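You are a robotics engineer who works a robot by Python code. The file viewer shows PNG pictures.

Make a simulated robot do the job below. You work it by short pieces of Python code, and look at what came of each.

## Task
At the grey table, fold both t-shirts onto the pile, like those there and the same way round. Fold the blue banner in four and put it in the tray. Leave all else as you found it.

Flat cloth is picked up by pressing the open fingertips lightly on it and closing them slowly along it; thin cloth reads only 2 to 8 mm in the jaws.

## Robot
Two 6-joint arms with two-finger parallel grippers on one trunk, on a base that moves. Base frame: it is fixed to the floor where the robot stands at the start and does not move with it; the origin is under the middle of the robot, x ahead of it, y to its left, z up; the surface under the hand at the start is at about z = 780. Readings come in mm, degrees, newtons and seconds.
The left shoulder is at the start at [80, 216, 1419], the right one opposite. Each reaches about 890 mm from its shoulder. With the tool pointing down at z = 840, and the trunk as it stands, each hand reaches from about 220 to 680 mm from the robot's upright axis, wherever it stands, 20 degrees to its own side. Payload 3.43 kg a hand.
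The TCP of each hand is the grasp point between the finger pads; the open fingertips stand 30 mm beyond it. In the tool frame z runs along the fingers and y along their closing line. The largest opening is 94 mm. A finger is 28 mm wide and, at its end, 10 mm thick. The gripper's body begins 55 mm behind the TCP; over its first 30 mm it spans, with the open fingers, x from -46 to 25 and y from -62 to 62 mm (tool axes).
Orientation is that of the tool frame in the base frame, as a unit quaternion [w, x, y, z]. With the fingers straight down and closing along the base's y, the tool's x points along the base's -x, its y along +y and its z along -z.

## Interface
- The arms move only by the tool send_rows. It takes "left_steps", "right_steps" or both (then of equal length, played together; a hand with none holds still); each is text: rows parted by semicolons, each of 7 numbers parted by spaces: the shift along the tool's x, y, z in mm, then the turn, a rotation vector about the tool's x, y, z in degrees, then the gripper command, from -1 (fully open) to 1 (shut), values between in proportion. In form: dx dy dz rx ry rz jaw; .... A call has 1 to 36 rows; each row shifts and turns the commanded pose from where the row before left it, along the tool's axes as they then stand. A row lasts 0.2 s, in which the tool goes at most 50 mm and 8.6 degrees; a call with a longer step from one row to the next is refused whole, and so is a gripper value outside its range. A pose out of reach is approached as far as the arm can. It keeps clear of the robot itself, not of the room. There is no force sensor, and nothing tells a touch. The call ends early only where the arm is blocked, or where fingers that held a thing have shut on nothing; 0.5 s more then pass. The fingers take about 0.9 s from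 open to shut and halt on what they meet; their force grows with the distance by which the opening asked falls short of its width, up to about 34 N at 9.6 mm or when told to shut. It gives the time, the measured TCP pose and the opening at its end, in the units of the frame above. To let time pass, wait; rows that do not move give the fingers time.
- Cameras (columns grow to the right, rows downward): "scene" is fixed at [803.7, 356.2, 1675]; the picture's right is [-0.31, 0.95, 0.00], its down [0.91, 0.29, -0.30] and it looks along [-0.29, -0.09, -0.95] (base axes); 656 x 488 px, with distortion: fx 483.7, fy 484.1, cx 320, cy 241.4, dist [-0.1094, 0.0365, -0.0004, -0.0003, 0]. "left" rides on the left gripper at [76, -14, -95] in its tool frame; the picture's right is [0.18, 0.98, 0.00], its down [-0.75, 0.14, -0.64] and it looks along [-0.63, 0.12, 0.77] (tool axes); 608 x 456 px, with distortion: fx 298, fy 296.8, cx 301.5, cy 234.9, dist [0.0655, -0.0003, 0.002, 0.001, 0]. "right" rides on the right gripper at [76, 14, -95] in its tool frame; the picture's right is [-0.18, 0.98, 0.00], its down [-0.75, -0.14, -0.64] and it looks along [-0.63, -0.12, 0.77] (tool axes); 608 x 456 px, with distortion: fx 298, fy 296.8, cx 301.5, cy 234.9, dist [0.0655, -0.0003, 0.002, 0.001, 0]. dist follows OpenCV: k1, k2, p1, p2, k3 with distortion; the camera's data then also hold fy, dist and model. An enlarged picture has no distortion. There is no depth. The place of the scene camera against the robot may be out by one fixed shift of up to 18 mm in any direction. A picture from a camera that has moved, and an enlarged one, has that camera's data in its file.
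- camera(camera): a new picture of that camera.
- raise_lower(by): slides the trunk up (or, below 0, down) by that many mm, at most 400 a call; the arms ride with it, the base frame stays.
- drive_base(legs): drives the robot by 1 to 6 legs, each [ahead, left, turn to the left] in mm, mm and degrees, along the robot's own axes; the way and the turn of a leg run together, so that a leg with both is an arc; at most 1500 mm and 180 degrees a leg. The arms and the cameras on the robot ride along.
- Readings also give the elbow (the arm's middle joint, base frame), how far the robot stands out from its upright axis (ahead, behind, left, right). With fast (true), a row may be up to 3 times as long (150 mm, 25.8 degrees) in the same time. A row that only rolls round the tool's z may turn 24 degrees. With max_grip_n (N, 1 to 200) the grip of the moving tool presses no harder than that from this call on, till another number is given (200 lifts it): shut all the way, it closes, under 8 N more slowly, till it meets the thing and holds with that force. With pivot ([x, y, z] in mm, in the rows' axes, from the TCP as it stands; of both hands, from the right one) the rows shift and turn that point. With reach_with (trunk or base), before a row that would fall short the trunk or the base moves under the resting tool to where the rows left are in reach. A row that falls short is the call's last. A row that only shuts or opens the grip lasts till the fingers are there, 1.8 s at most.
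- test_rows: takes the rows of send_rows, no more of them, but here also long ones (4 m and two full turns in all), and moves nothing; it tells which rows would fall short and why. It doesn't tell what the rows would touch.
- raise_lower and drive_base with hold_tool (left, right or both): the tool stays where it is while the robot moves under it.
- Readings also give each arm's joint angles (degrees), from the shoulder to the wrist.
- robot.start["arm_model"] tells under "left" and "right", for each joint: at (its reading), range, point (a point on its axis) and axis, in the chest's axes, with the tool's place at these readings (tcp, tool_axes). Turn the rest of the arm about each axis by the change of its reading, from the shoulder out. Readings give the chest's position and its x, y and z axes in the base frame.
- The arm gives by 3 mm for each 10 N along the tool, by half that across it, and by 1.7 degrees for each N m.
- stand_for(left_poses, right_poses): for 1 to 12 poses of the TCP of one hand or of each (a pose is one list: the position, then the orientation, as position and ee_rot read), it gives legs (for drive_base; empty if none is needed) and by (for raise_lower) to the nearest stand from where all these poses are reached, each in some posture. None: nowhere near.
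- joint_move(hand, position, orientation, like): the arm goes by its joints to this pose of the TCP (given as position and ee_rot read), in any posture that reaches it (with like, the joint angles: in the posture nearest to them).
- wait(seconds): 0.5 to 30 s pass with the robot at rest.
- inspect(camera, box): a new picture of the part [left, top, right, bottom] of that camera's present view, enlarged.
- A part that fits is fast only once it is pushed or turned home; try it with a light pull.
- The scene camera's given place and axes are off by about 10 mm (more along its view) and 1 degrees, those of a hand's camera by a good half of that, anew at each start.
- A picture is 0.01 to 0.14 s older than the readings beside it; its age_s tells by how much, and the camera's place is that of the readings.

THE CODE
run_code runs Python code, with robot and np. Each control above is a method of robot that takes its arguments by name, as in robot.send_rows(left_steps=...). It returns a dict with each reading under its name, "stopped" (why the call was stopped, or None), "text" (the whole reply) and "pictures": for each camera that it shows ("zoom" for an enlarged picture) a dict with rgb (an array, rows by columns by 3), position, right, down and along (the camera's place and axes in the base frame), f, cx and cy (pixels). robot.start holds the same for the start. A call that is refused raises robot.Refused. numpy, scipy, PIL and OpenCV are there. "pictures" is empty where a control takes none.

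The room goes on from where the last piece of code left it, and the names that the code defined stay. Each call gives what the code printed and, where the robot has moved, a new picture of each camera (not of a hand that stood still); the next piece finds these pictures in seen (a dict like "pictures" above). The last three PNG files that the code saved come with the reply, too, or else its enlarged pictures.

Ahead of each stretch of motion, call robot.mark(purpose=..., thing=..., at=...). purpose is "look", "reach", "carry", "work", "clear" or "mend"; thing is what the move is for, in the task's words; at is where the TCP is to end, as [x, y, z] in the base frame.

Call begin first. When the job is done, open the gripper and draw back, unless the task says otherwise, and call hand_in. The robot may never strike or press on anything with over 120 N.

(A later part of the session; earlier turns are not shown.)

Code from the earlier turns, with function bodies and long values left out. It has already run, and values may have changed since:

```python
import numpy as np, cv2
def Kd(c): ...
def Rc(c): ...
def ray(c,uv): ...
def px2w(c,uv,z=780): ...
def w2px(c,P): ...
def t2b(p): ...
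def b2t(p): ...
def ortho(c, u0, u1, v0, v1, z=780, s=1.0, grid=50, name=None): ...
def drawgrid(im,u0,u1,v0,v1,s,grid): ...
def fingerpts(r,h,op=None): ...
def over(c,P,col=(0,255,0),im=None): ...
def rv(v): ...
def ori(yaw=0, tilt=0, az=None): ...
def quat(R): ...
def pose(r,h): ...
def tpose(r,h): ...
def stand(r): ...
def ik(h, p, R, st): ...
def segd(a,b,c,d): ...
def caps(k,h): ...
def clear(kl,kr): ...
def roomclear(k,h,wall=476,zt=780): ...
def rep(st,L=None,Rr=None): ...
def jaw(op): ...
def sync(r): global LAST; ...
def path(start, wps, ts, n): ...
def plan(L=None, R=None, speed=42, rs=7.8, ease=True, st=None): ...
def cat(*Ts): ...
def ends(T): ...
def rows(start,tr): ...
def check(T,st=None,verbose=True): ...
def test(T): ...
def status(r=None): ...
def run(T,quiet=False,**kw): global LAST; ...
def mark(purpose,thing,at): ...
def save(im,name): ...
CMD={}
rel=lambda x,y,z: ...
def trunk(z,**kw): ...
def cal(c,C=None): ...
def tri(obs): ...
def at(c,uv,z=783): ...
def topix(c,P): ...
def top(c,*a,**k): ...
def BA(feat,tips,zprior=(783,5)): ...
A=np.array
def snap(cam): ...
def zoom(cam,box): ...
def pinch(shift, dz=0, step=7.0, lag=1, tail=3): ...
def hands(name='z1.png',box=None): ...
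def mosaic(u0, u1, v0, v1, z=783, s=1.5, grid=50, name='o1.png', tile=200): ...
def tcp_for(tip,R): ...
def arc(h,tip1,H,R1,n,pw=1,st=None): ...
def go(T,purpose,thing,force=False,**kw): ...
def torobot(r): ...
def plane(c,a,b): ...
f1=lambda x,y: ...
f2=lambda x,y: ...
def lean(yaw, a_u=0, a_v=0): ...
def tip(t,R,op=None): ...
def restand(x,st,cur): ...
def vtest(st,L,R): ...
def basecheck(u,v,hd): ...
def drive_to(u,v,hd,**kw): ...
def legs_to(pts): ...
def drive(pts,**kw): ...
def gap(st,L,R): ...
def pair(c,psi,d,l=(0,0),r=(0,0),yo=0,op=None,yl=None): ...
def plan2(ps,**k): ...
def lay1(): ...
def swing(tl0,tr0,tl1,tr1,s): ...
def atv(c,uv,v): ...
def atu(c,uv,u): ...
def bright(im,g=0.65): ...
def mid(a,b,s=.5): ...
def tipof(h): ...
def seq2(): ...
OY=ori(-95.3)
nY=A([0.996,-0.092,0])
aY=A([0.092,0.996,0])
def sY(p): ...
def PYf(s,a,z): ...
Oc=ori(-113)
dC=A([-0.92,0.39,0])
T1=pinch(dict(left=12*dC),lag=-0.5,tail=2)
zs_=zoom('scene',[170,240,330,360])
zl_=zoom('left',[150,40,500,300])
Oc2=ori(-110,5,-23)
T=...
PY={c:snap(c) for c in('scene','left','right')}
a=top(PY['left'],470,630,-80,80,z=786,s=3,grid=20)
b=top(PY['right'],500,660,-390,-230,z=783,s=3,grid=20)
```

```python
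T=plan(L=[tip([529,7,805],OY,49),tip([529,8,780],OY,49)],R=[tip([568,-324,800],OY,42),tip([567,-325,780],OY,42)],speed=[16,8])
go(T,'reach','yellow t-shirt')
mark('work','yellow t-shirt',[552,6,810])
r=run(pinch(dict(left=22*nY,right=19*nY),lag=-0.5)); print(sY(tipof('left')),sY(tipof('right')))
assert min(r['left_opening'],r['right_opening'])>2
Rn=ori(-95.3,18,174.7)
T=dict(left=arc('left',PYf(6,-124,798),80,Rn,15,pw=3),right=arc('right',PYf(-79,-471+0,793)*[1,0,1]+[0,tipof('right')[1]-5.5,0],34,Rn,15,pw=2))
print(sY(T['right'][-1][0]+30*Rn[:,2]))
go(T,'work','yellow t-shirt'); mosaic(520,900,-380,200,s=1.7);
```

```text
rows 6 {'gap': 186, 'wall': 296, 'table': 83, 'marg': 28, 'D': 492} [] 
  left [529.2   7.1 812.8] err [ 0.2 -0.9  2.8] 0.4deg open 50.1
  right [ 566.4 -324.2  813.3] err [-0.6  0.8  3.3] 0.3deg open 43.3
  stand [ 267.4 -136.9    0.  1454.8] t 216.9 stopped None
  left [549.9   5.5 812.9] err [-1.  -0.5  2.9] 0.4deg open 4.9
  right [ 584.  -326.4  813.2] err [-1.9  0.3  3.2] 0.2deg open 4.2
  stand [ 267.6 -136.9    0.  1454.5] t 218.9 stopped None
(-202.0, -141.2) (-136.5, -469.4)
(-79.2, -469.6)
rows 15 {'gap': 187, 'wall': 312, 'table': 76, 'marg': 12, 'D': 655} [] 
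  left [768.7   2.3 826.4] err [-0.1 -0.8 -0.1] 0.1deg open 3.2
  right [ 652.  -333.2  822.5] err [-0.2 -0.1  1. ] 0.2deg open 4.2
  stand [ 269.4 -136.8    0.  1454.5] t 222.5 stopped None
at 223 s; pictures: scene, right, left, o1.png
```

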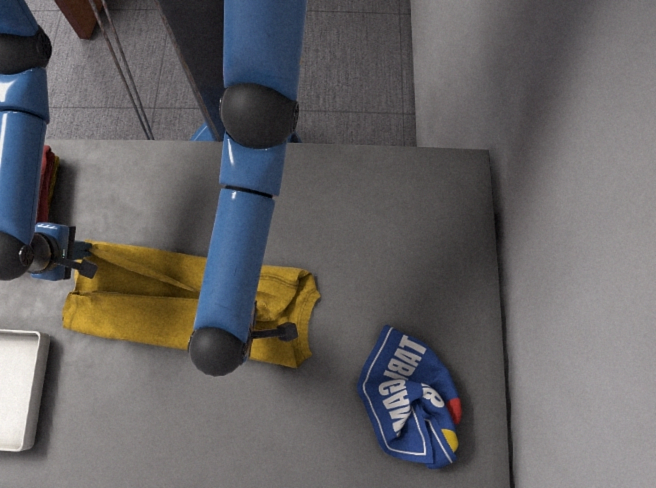

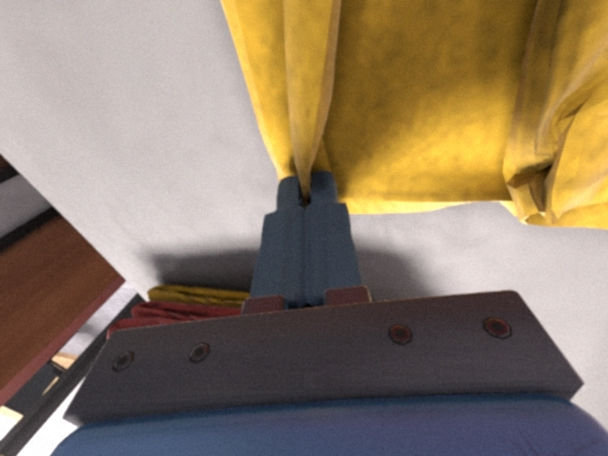

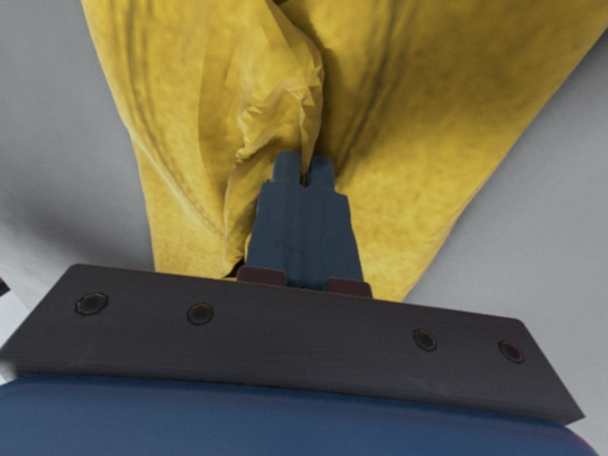

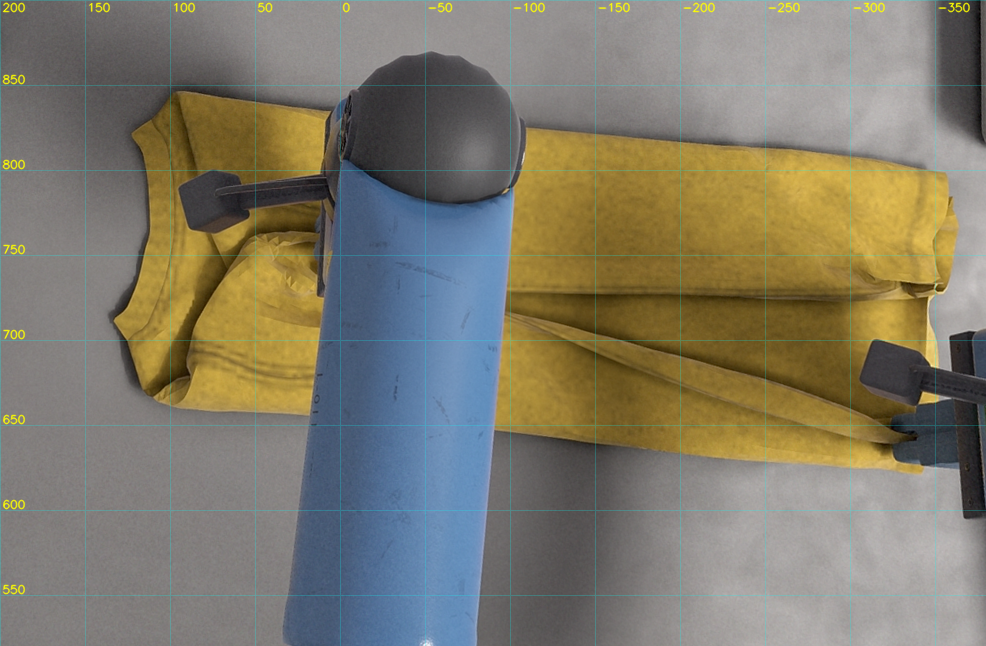

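```python
Rm=ori(-95.3,6,174.7)
T1=plan(L=[tip(PYf(6,-122,796),Rn,0),tip(PYf(19,-122,798),Rm,24),tip(PYf(62,-122,797),Rm,26),tip(PYf(72,-130,840),OY,36)],
        R=[tip(PYf(-85,-469,792),Rn,0),tip(PYf(-73,-469,793.5),Rm,24),tip(PYf(-36,-469,793.5),Rm,26),tip(PYf(-26,-468,836),OY,36)],speed=[6,6,13,22],rs=5)
go(T1,'clear','yellow t-shirt')
stH=A([236,-232,-25,1454.5]); cur=stand(LAST)
RL=lean(-5,3,-6); RR=lean(-5,-4,-6)
rep(stH,tip([783,-330,783],RL)[:2],tip([640,-320,783],RR)[:2])
rep([236,-232,-25,1470],tip([783,-330,783],RL)[:2],tip([640,-320,783],RR)[:2])
rep([240,-215,-22,1454.5],tip([783,-330,783],RL)[:2],tip([640,-320,783],RR)[:2])
mosaic(520,900,-380,200,s=1.7);
```

```text
rows 9 {'gap': 203, 'wall': 342, 'table': 75, 'marg': 15, 'D': 655} [] 
  left [824.8  -9.9 869.3] err [ 0.  -1.8 -0.7] 0.3deg open 36.4
  right [ 696.3 -336.   866.5] err [ 0.3 -0.2  0.5] 0.3deg open 36.1
  stand [ 270.3 -137.1    0.  1454.5] t 225.0 stopped None
 l: ok D655 J[-11  27  46  -3 -78  32] Ez1147 room[491  81] r: ok D609 J[ 41  13  67  -5 -74 -20] Ez1110 room[731  80] gap 10
 l: ok D666 J[-11  29  39  -3 -74  32] Ez1170 room[491  81] r: ok D620 J[ 41  14  62  -5 -71 -20] Ez1127 room[731  80] gap 10
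 l: ok D670 J[-16  32  36  -3 -74  34] Ez1168 room[466  81] r: ok D596 J[ 36   9  72  -5 -76 -19] Ez1103 room[731  80] gap 10
at 225 s; pictures: scene, right, left, o1.png
```

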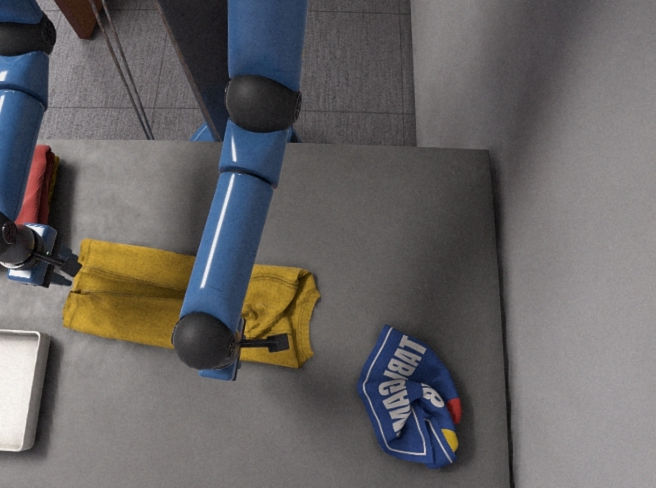

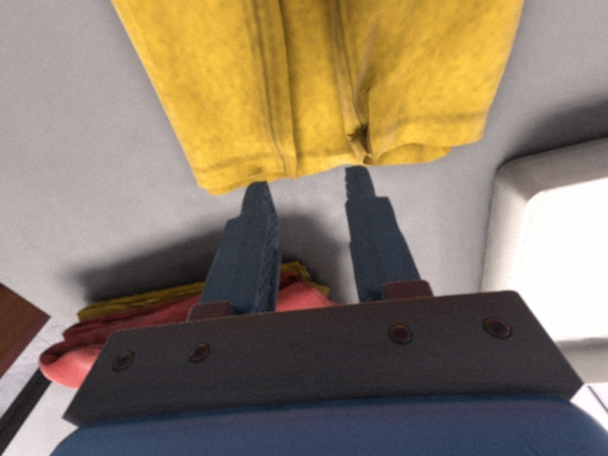

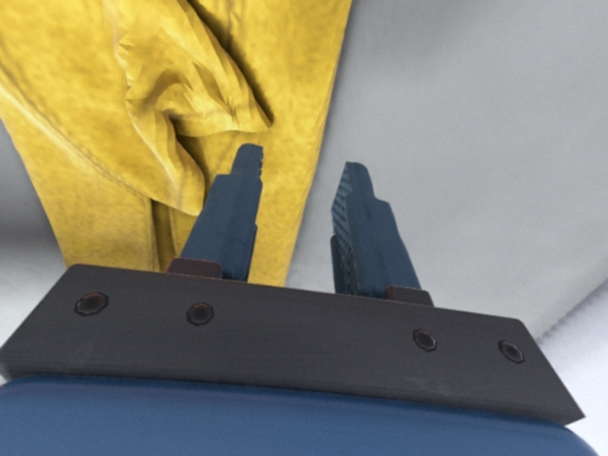

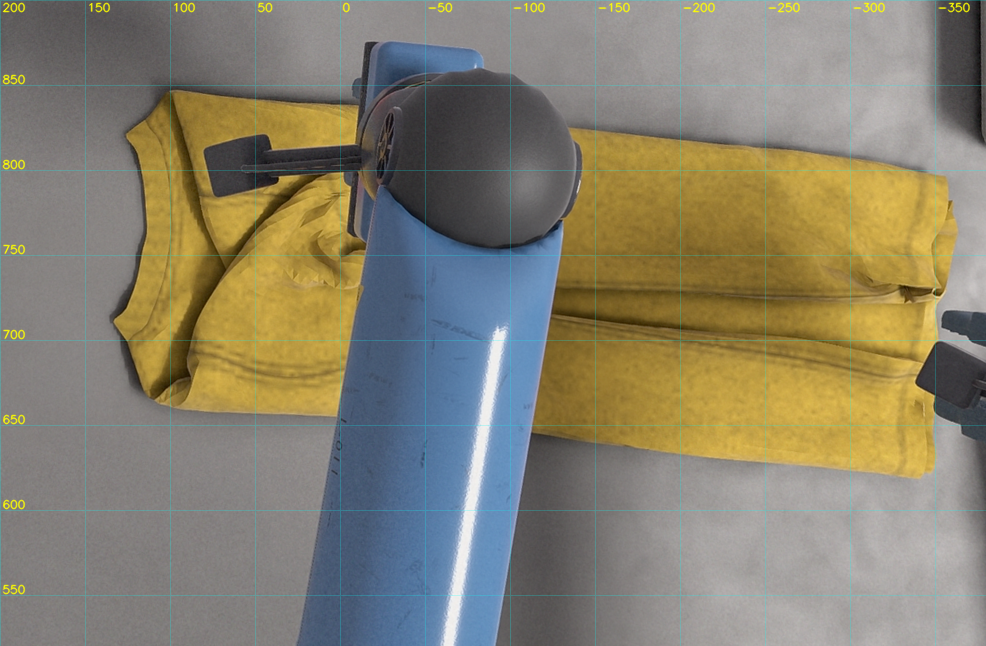

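```python
stH=A([236,-232,-24,1454.5]); cur=stand(LAST)
lp=restand(tip([783,-338,835],lean(-5,6,-3),48),stH,cur); rp=restand(tip([638,-326,835],lean(-5,-8,-8),48),stH,cur); print(lp[0],rp[0])
T=plan(L=[lp],R=[rp],speed=36)
go(T,'reach','yellow t-shirt'); drive([[248,-185,-12],stH[:3]])
PY={c:snap(c) for c in('scene','left','right')}
mosaic(520,900,-380,200,s=1.7)
a=top(PY['left'],710,870,-410,-250,z=786,s=3,grid=20); b=top(PY['right'],570,730,-410,-250,z=785,s=3,grid=20); save(bright(np.hstack([a,b]),0.9),'o2.png')
```

```text
[816.55860209 -11.46895363 864.79476813] [673.5970644  -64.84985403 864.41892544]
rows 15 {'gap': 27, 'wall': 343, 'table': 129, 'marg': 23, 'D': 631} [] 
  left [816.5 -12.7 864.3] err [-0.1 -1.3 -0.5] 0.3deg open 48.4
  right [674.6 -64.8 865.2] err [1.  0.  0.8] 0.4deg open 48.2
  stand [ 269.6 -137.2    0.  1454.5] t 228.7 stopped None
{'stay': 3, 'leg': 91, 'wall': 311}
  left [ 784.5 -346.   864.5] err [0. 0. 0.] 0.0deg open 48.4
  right [ 633.6 -334.7  864.7] err [0. 0. 0.] 0.0deg open 48.2
  stand [ 234.5 -235.1  -24.2 1454.5] t 231.2 stopped None
at 231 s; pictures: scene, right, left, o1.png, o2.png
```

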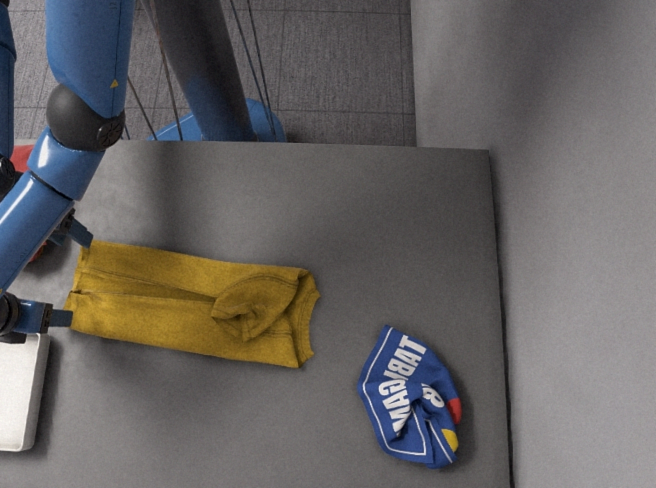

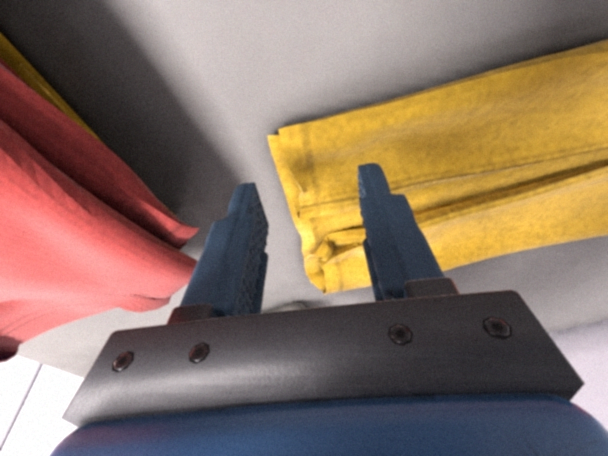

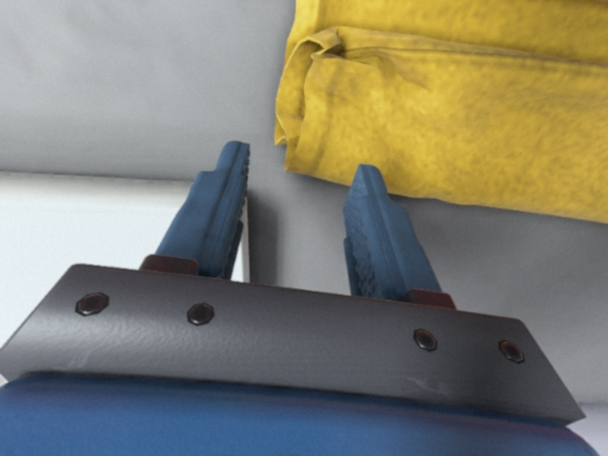

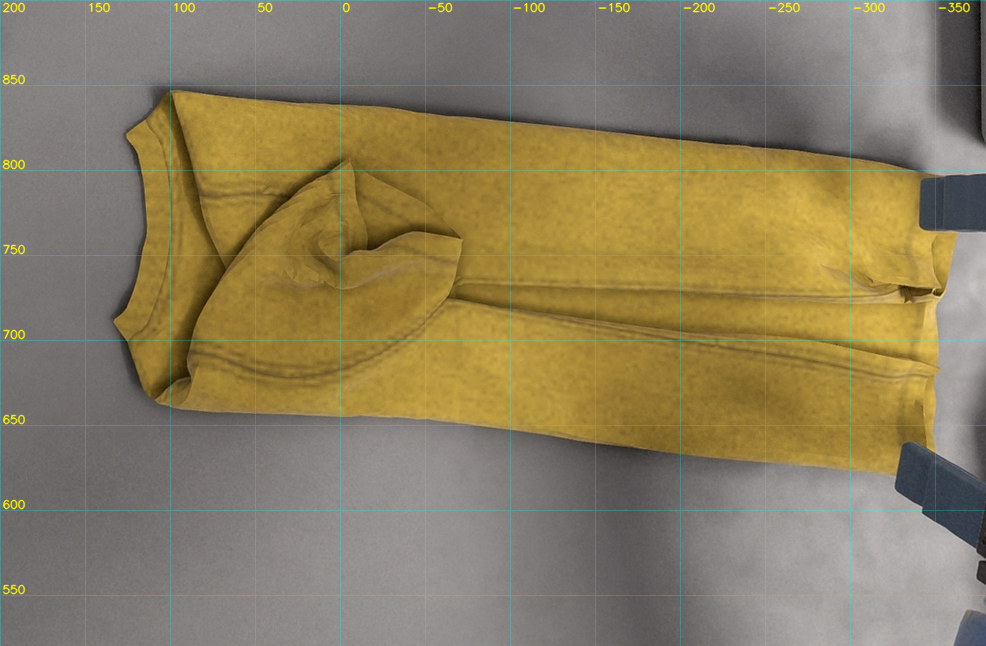

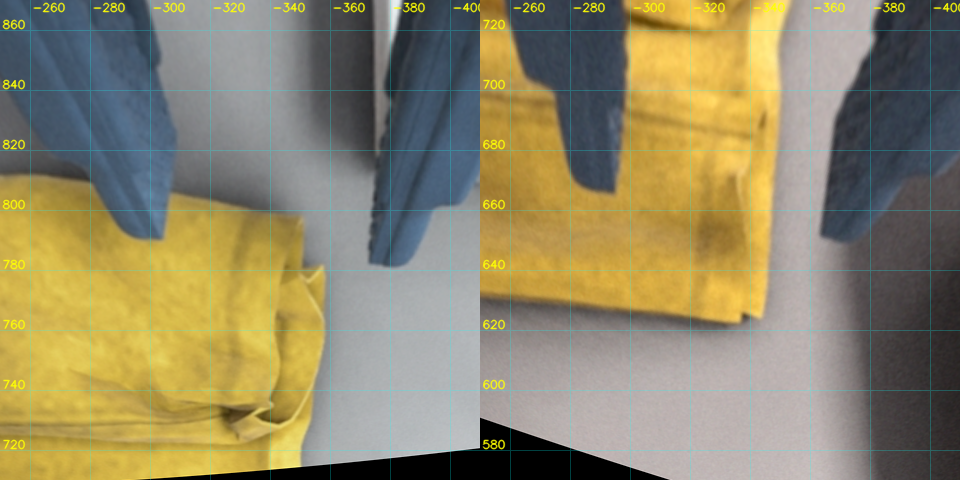

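```python
RL=lean(-5,3,-5); RR=lean(-5,-4,-5)
T=plan(L=[tip([780,-340,805],lean(-5,4,-5),47),tip([779,-340,781],RL,47)],R=[tip([638,-327,805],lean(-5,-5,-5),47),tip([638,-327,781],RR,47)],speed=[15,8])
go(T,'reach','yellow t-shirt')
mark('work','yellow t-shirt',[783,-323,811])
r=run(pinch(dict(left=20*aY,right=20*aY),lag=-0.5,dz=-1)); hands();
```

```text
rows 6 {'gap': 9, 'wall': 492, 'table': 79, 'marg': 28, 'D': 658} [] 
  left [ 781.4 -340.8  813.4] err [0.9 1.8 2.6] 0.2deg open 48.0
  right [ 636.2 -327.6  813.6] err [0.3 2.  2.8] 0.4deg open 48.4
  stand [ 233.5 -232.3  -24.2 1454.8] t 232.8 stopped None
  left [ 783.3 -322.6  813.5] err [0.9 0.1 3.7] 0.3deg open 6.2
  right [ 639.  -308.4  813.2] err [1.3 1.3 3.4] 0.1deg open 8.3
  stand [ 233.9 -233.2  -24.2 1454.5] t 234.8 stopped None
at 235 s; pictures: scene, right, left, z1.png
```

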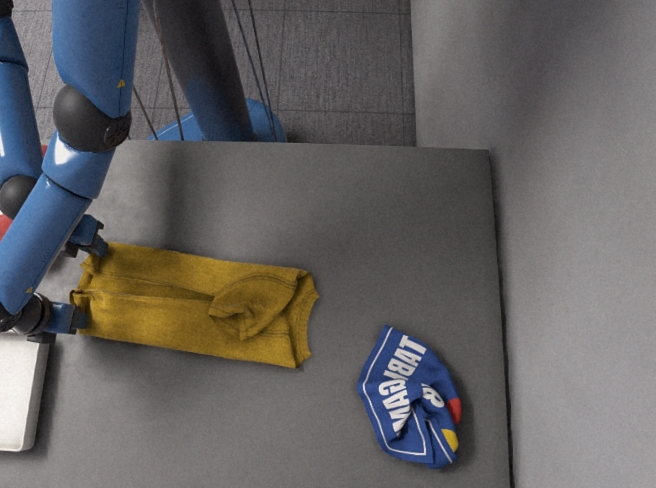

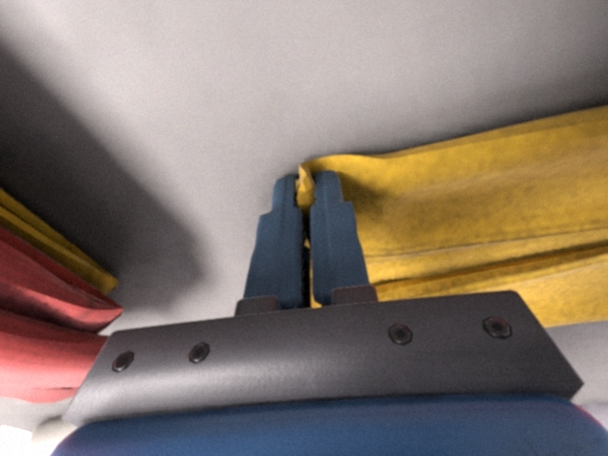

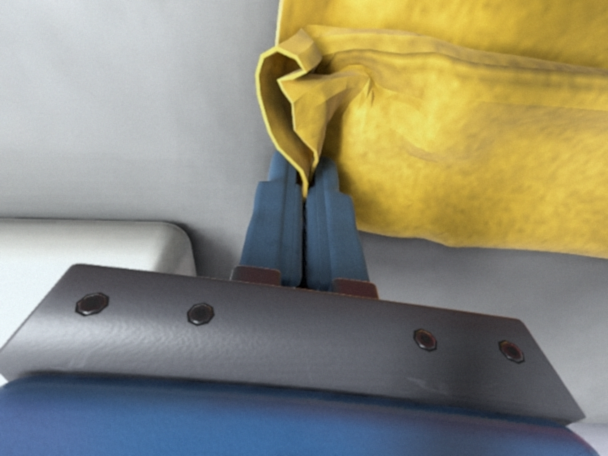

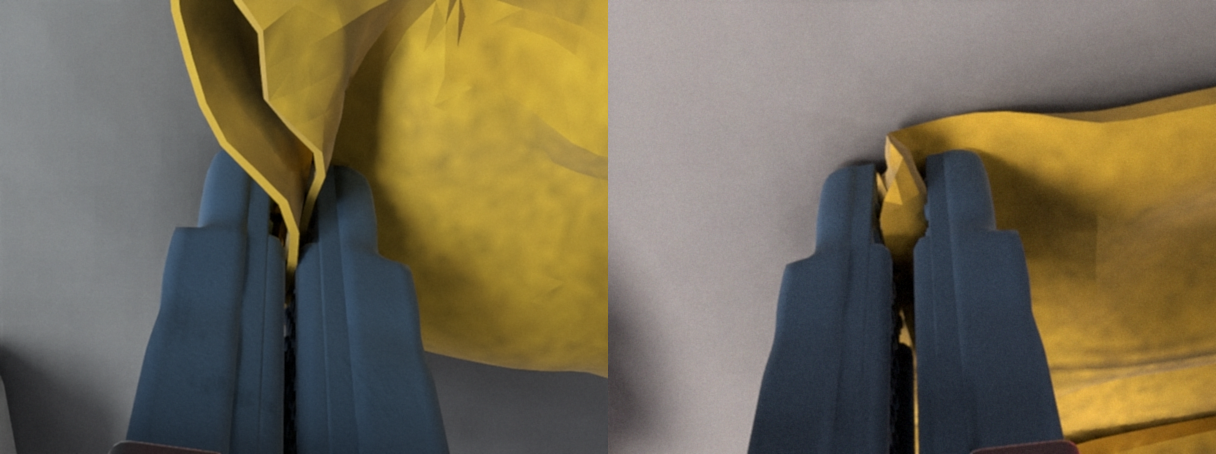

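```python
Q5=rv([0,0,-5.3]); ly=lambda a,b: Q5@lean(0,a,b)
for st in ([266,-145,0,1454.5],[262,-140,5,1454.5],[268,-130,0,1440]):
    print(st,basecheck(*st[:3]))
    rep(st,tip(PYf(60,-320,900),ly(5,12))[:2],tip(PYf(-85,-320,900),ly(-9,-18))[:2])
    rep(st,tip(PYf(62,-240,955),ly(6,24))[:2],tip(PYf(-85,-240,955),ly(-10,-20))[:2])
    rep(st,tip(PYf(66,-56,800),ly(4,24))[:2],tip(PYf(-85,-56,800),ly(-8,-10))[:2])
    rep(st,tip(PYf(66,-15,797),ly(4,14))[:2],tip(PYf(-85,-15,797),ly(-8,-18))[:2])
    rep(st,tip(PYf(64,-228,783),ly(4,-8))[:2],tip(PYf(-85,-228,783),ly(-6,-8))[:2])
```

```text
[266, -145, 0, 1454.5] {'stay': 9, 'leg': 138, 'wall': 305}
 l: ok D616 J[-25  28  64  13 -93  20] Ez1153 room[350 191] r: ok D438 J[ 23 -11 113 -11 -85 -30] Ez1092 room[618 182] gap 45
 l: ok D577 J[ -11   24   78   25 -104   10] Ez1139 room[350 229] r: ok D428 J[ 35  -4 115  -8 -91 -43] Ez1090 room[542 234] gap 53
 l: ok D676 J[ 10  35  30  22 -77 -23] Ez1180 room[266  74] r: ok D655 J[ 54  28  46   2 -61 -61] Ez1152 room[338  92] gap 33
 l: ok D670 J[ 10  33  36  13 -77 -20] Ez1172 room[264  85] r: ok D669 J[ 55  32  37  -3 -49 -60] Ez1167 room[314  79] gap 33
 l: NO D680 J[-24  38  24  -7 -69  22] Ez1193 room[350  78] r: ok D577 J[ 40   4  78  -1 -72 -45] Ez1096 room[506  78] gap 20
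[262, -140, 5, 1454.5] {'stay': 20, 'leg': 143, 'wall': 294}
 l: ok D638 J[-30  34  55  13 -89  19] Ez1174 room[339 191] r: ok D427 J[ 16 -14 116 -12 -85 -29] Ez1094 room[618 182] gap 45
 l: ok D599 J[ -17   29   70   25 -102   10] Ez1154 room[339 229] r: ok D413 J[ 29  -7 118  -9 -91 -43] Ez1090 room[542 234] gap 59
 l: NO D692 J[  3  44  13  24 -69 -25] Ez1221 room[266  74] r: ok D641 J[ 49  24  53   2 -64 -61] Ez1137 room[338  92] gap 48
 l: NO D686 J[  4  45  13  14 -66 -21] Ez1225 room[264  85] r: ok D655 J[ 50  27  46  -2 -53 -61] Ez1147 room[314  79] gap 48
 l: NO D700 J[-29  45  13  -7 -65  22] Ez1224 room[339  78] r: ok D565 J[ 35   1  81  -1 -73 -45] Ez1093 room[506  78] gap 23
[268, -130, 0, 1440] {'stay': 7, 'leg': 151, 'wall': 290}
 l: ok D613 J[-26  29  65  13 -95  22] Ez1141 room[335 191] r: ok D422 J[ 20 -12 117 -12 -88 -28] Ez1078 room[618 182] gap 45
 l: ok D571 J[ -13   25   79   26 -106   13] Ez1126 room[335 229] r: ok D411 J[ 33  -5 119  -9 -94 -42] Ez1076 room[542 234] gap 54
 l: ok D663 J[  8  31  41  22 -83 -20] Ez1148 room[266  74] r: ok D636 J[ 53  24  56   2 -67 -60] Ez1123 room[338  92] gap 20
 l: ok D657 J[  9  30  45  13 -82 -17] Ez1144 room[264  85] r: ok D649 J[ 54  26  49  -3 -56 -59] Ez1132 room[314  79] gap 20
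 l: ok D675 J[-25  36  32  -6 -74  22] Ez1169 room[335  78] r: ok D559 J[ 38   2  83  -2 -75 -44] Ez1079 room[506  78] gap 10
at 235 s; pictures: none, as the robot has not moved
```

```python
T=plan(L=[tip(PYf(58,-400,828),ly(4,1)),tip(PYf(60,-320,900),ly(5,12))],R=[tip(PYf(-85,-400,828),ly(-6,-11)),tip(PYf(-85,-320,900),ly(-9,-18))],speed=24)
go(T,'work','yellow t-shirt')
drive([[250,-186,-12],[269,-137,0]],hold_tool='both')
T=plan(L=[tip(PYf(62,-240,955),ly(5,22)),tip(PYf(65,-135,878),ly(4,26)),tip(PYf(66,-54,802),ly(2,24))],
       R=[tip(PYf(-85,-240,955),ly(-10,-20)),tip(PYf(-85,-135,878),ly(-9,-16)),tip(PYf(-85,-54,802),ly(-6,-12))],speed=[26,26,22])
go(T,'work','yellow t-shirt'); mosaic(580,900,-200,180,s=2.2); hands();
```

```text
rows 8 {'gap': 8, 'wall': 490, 'table': 92, 'marg': 11, 'D': 635} [] 
  left [ 798.6 -188.3  929.2] err [ 0.1  1.9 -0. ] 0.3deg open 6.1
  right [ 646.5 -189.4  928. ] err [ 1.1  2.2 -0.2] 0.1deg open 7.3
  stand [ 235.7 -233.2  -24.2 1454.5] t 237.0 stopped None
{'stay': 2, 'leg': 90, 'wall': 297}
  left [ 798.  -189.7  929.3] err [0. 0. 0.] 0.0deg open 6.1
  right [ 645.5 -191.1  927.8] err [0. 0. 0.] 0.0deg open 7.3
  stand [ 268.3 -137.4   -0.4 1454.5] t 241.9 stopped None
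rows 15 {'gap': 24, 'wall': 263, 'table': 77, 'marg': 11, 'D': 665} [] 
  left [827.9  79.9 829.3] err [ 0.  -0.3 -0.1] 0.2deg open 6.1
  right [671.9  76.9 831. ] err [ 0.2  0.7 -0.2] 0.2deg open 7.4
  stand [ 268.8 -137.2   -0.4 1454.5] t 246.0 stopped None
at 246 s; pictures: scene, right, left, o1.png, z1.png
```

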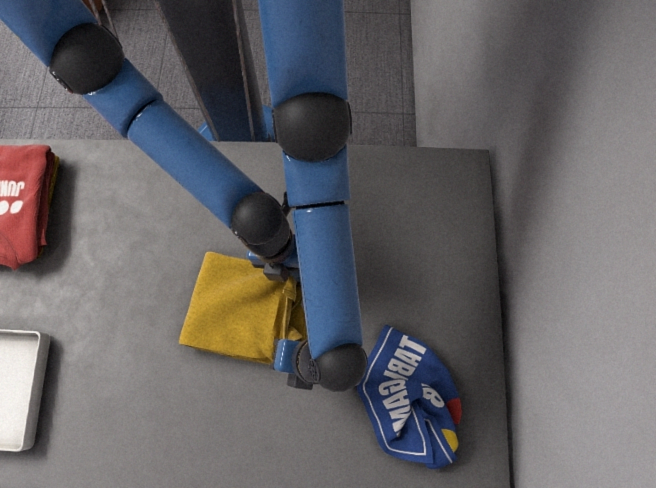

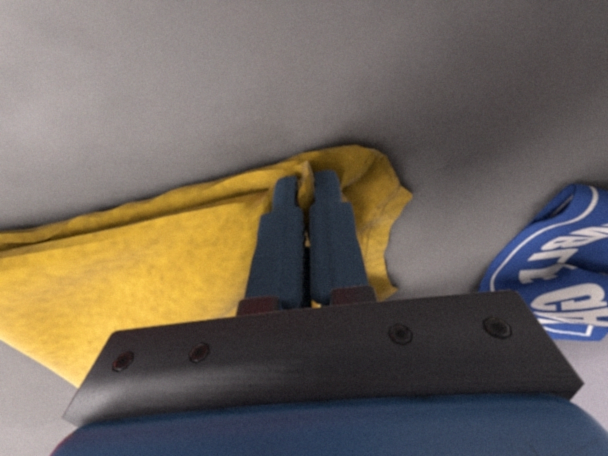

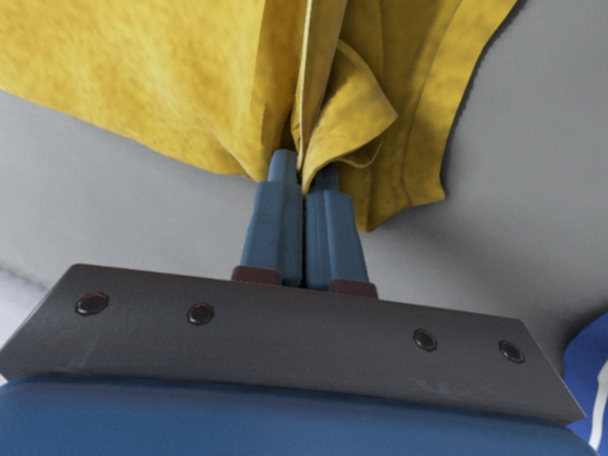

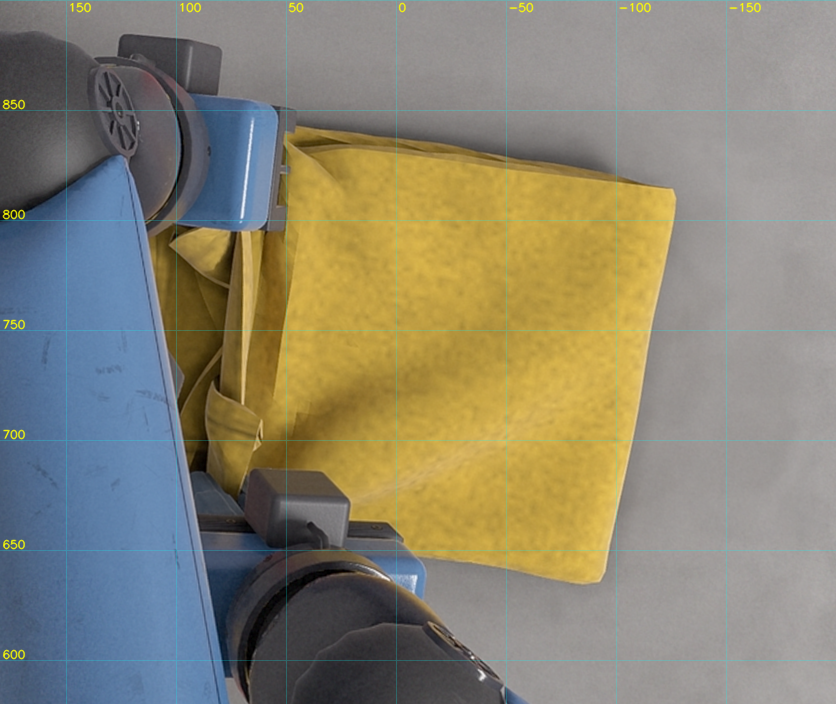

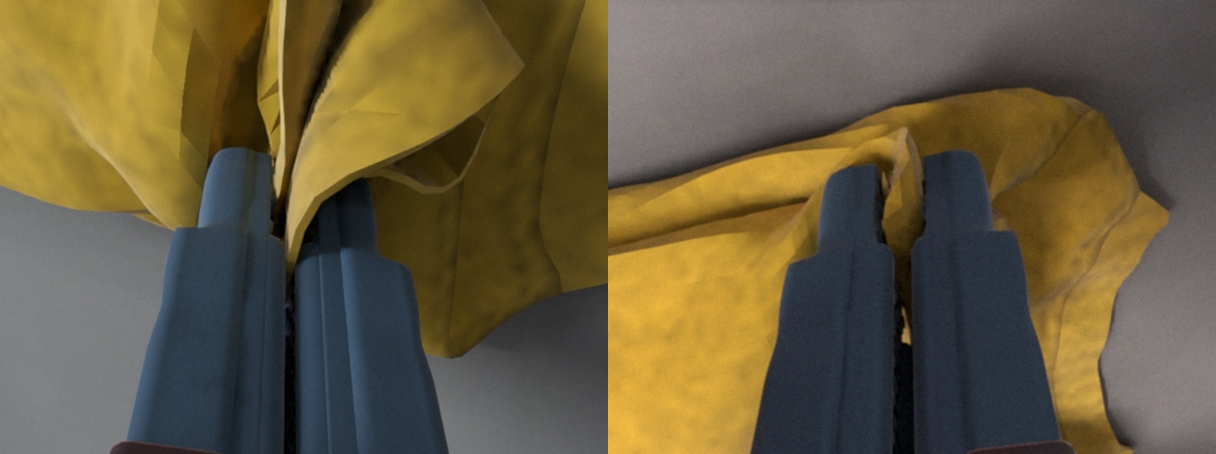

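```python
T1=plan(L=[tip(PYf(66,-43,801),ly(2,22),0),tip(PYf(66,-32,800),ly(3,10),22),tip(PYf(66,4,798),ly(4,6),24),tip(PYf(66,6,842),ly(6,8),36)],
        R=[tip(PYf(-85,-54,800),ly(-7,-13),0),tip(PYf(-85,-43,800),ly(-8,-16),22),tip(PYf(-85,-10,799),ly(-9,-21),24),tip(PYf(-87,-14,842),ly(-10,-22),36)],speed=[6,6,12,22],rs=5)
T2=plan(L=[tip(PYf(65,-110,855),ly(6,6),46),tip(PYf(64,-228,835),ly(4,-4),52)],R=[tip(PYf(-88,-110,855),ly(-10,-16),46),tip(PYf(-88,-218,835),ly(-9,-9),52)],speed=[36,30],st=ends(T1))
go(cat(T1,T2),'clear','yellow t-shirt'); mosaic(580,900,-200,180,s=2.2)
PY={c:snap(c) for c in('left','right')}
a=top(PY['left'],730,890,-180,-20,z=790,s=3,grid=20); b=top(PY['right'],590,750,-170,-10,z=790,s=3,grid=20); save(np.hstack([a,b]),'o2.png')
```

```text
rows 17 {'gap': -7, 'wall': 257, 'table': 77, 'marg': 22, 'D': 665} [] 
left hand would fall short: row 14 (row 14: the arm would meet the other arm; short by 11.0 mm and 1.0 degrees; the last pose is in reach with the trunk moved by -150.0 mm; with reach_with the robot looks for a place from which the rows are in reach)
Traceback (most recent call last):
  File "code89", line 5, in <module>
    go(cat(T1,T2),'clear','yellow t-shirt'); mosaic(580,900,-200,180,s=2.2)
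    ~~^^^^^^^^^^^^^^^^^^^^^^^^^^^^^^^^^^^^^
RuntimeError: not run
at 246 s; pictures: scene
```

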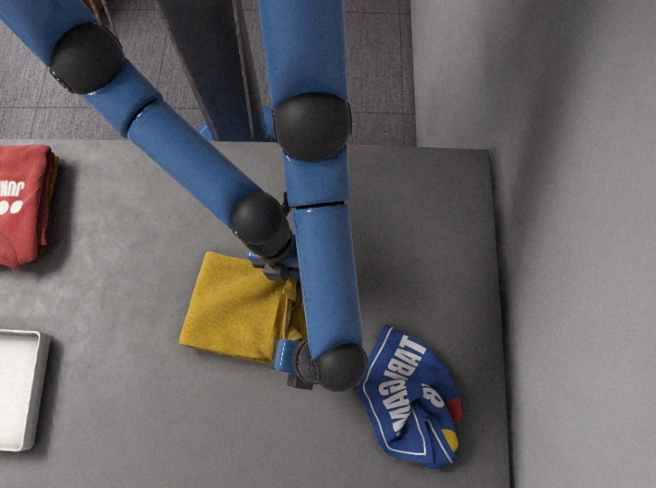

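```python
T2=plan(L=[tip(PYf(67,-105,848),ly(8,8),46),tip(PYf(66,-228,828),ly(7,-2),52)],R=[tip(PYf(-90,-125,850),ly(-13,-20),46),tip(PYf(-88,-218,828),ly(-11,-11),52)],speed=[36,28],st=ends(T1))
go(cat(T1,T2),'clear','yellow t-shirt'); mosaic(580,900,-200,180,s=2.2)
PY={c:snap(c) for c in('left','right')}
a=top(PY['left'],730,890,-180,-20,z=790,s=3,grid=20); b=top(PY['right'],590,750,-170,-10,z=790,s=3,grid=20); save(np.hstack([a,b]),'o2.png')
```

```text
rows 17 {'gap': 15, 'wall': 257, 'table': 77, 'marg': 23, 'D': 665} [] 
  left [ 813.8 -105.8  857.6] err [ 0.5  0.7 -0.2] 0.1deg open 52.3
  right [650.3 -85.  856.8] err [-0.7  1.1 -0.1] 0.2deg open 52.3
  stand [ 268.5 -136.8   -0.4 1454.5] t 250.2 stopped None
at 250 s; pictures: scene, right, left, o1.png, o2.png
```

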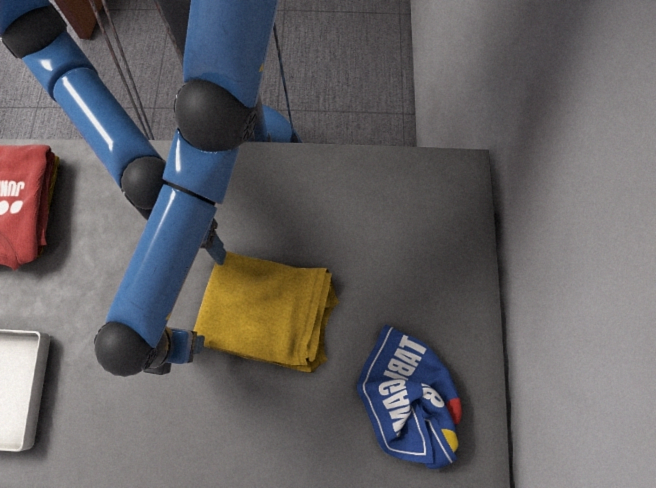

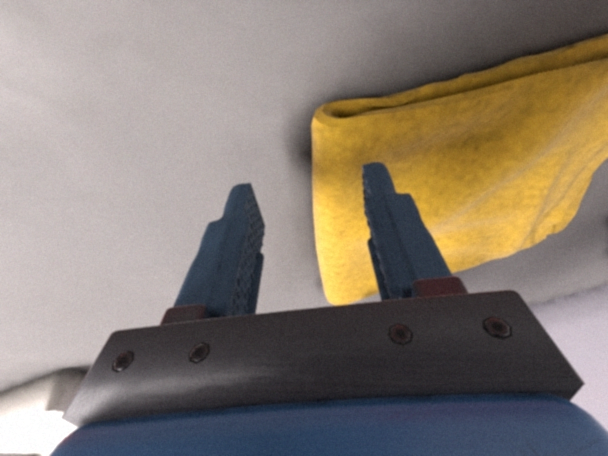

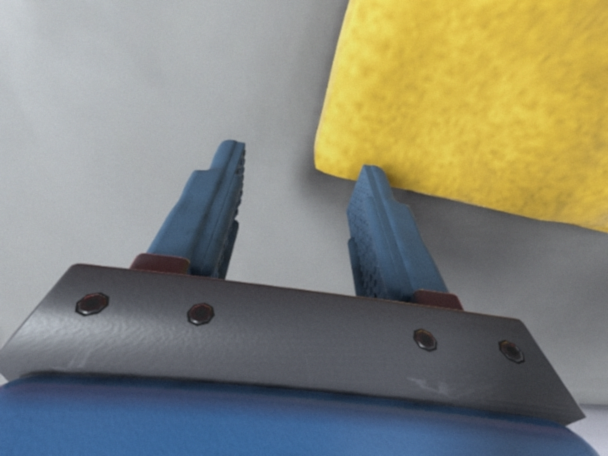

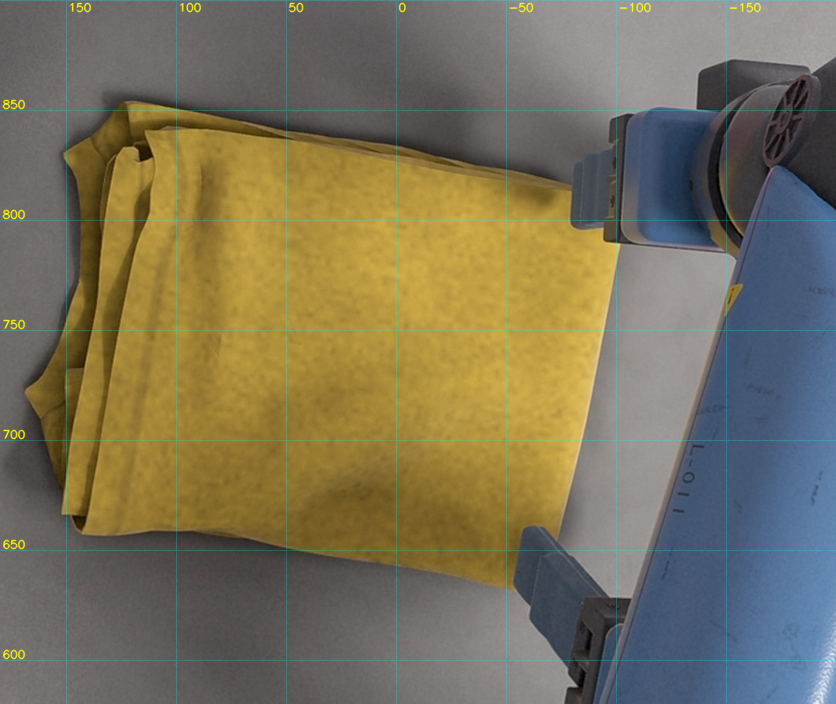

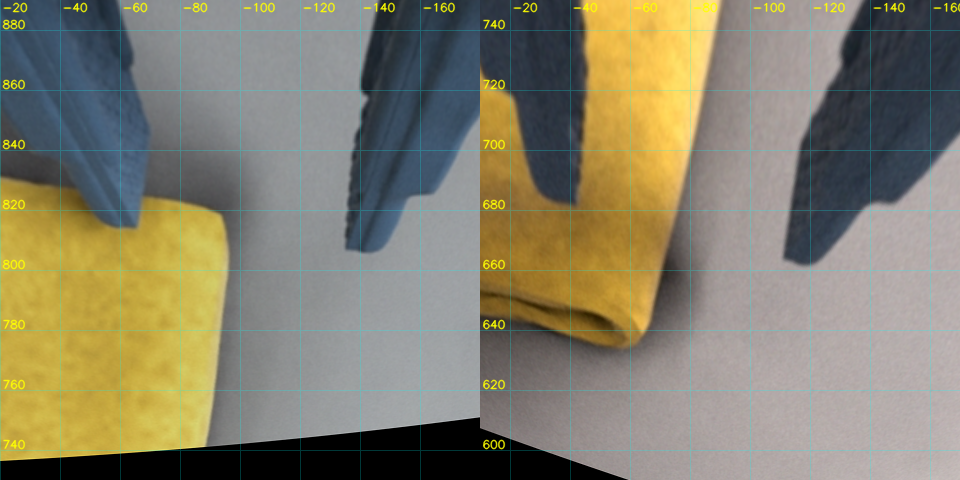

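```python
Q9=rv([0,0,-9.5]); l9=lambda a,b: Q9@lean(0,a,b); a2=Q9@A([0,1.,0])
RLq=l9(4,-7); RRq=l9(-6,-7)
T=plan(L=[tip([802,-81,810],l9(6,-5),50),tip([800,-80,783],RLq,50)],R=[tip([655,-55,810],l9(-9,-8),50),tip([657,-54,783],RRq,50)],speed=[14,7])
go(T,'reach','yellow t-shirt')
mark('work','yellow t-shirt',[805,-65,813])
r=run(pinch(dict(left=19*a2,right=19*a2),lag=-0.4,dz=0)); hands(); mosaic(580,900,-200,180,s=2,name='o2.png'); print(tipof('left'),tipof('right'))
```

```text
rows 7 {'gap': -7, 'wall': 343, 'table': 79, 'marg': 31, 'D': 665} [] 
right hand would fall short: row 2 (row 2: the arm would meet the other arm; short by 6.0 mm and 1.0 degrees; another posture of the arm reaches the last pose; with reach_with the robot looks for a place from which the rows are in reach)
Traceback (most recent call last):
  File "code91", line 5, in <module>
    go(T,'reach','yellow t-shirt')
    ~~^^^^^^^^^^^^^^^^^^^^^^^^^^^^
RuntimeError: not run
at 250 s; pictures: scene
```

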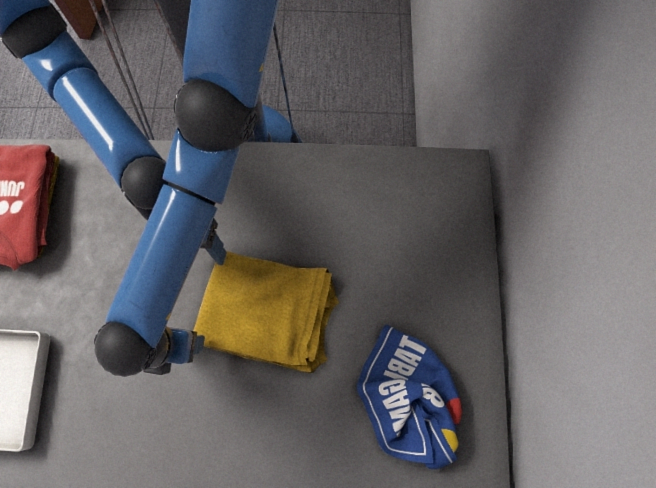

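```python
st=stand(LAST)
RLq=l9(7,-5.5); RRq=l9(-8,-9)
print([gap(st,tip([800,v,zz],RLq),tip([657,v+26,zz],RRq)) for v,zz in((-80,810),(-80,783),(-61,783))])
T=plan(L=[tip([803,-82,808],l9(8,-3),50),tip([801,-80,783.5],RLq,50)],R=[tip([654,-57,808],l9(-11,-11),50),tip([657,-54,784],RRq,50)],speed=[14,7])
go(T,'reach','yellow t-shirt')
mark('work','yellow t-shirt',[805,-65,813])
T=pinch(dict(left=19*a2,right=19*a2),lag=-0.4,dz=0); check(T); test(T)
```

```text
[(-6, 656, 564, 45), (17, 673, 584, 45), (9, 668, 593, 47)]
rows 6 {'gap': 17, 'wall': 343, 'table': 77, 'marg': 31, 'D': 673} [] 
  left [804.2 -84.  815.1] err [ 0.1 -0.6  2. ] 0.3deg open 49.5
  right [650.8 -56.6 816.5] err [-1.3  1.3  3.2] 0.3deg open 49.1
  stand [ 266.9 -137.8   -0.3 1454.7] t 251.8 stopped None
rows 11 {'gap': 13, 'wall': 344, 'table': 77, 'marg': 30, 'D': 674} [] 
every row is in reach
at 252 s; pictures: scene, right, left
```

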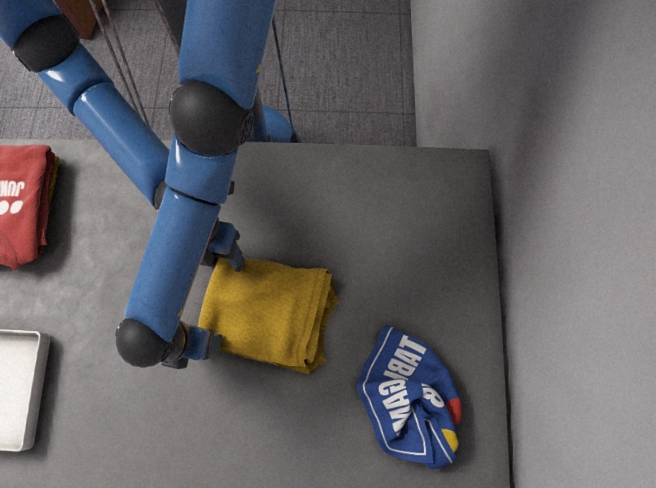

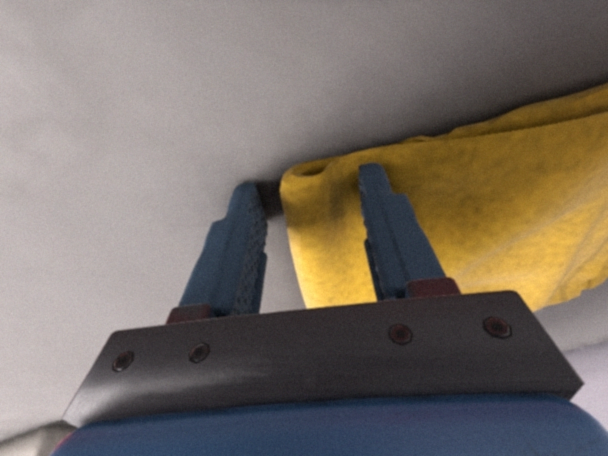

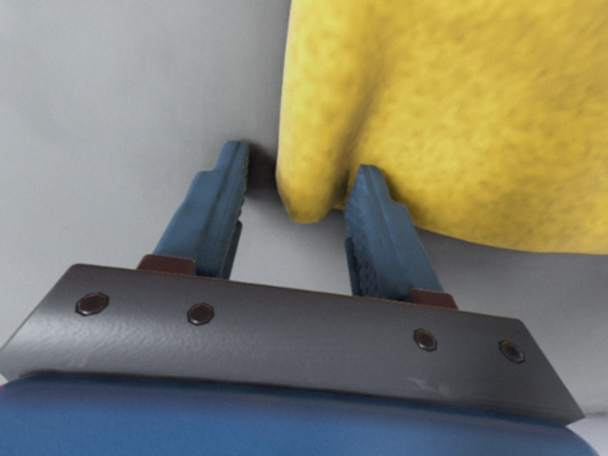

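```python
r=run(pinch(dict(left=19*a2,right=19*a2),lag=-0.4,dz=-0.5)); hands(); mosaic(580,900,-200,180,s=2,name='o2.png'); print(tipof('left'),tipof('right'))
```

```text
left [808.  -67.3 815.8] err [ 0.8 -2.6  3.2] 0.4deg open 8.6
  right [655.1 -39.1 817. ] err [-0.1  0.   4.2] 0.4deg open 7.2
  stand [ 266.8 -138.7   -0.4 1454.6] t 254.0 stopped None
[804.13590451 -61.26057357 783.        ] [660.13590451 -35.26057357 783.5       ]
at 254 s; pictures: scene, right, left, z1.png, o2.png
```

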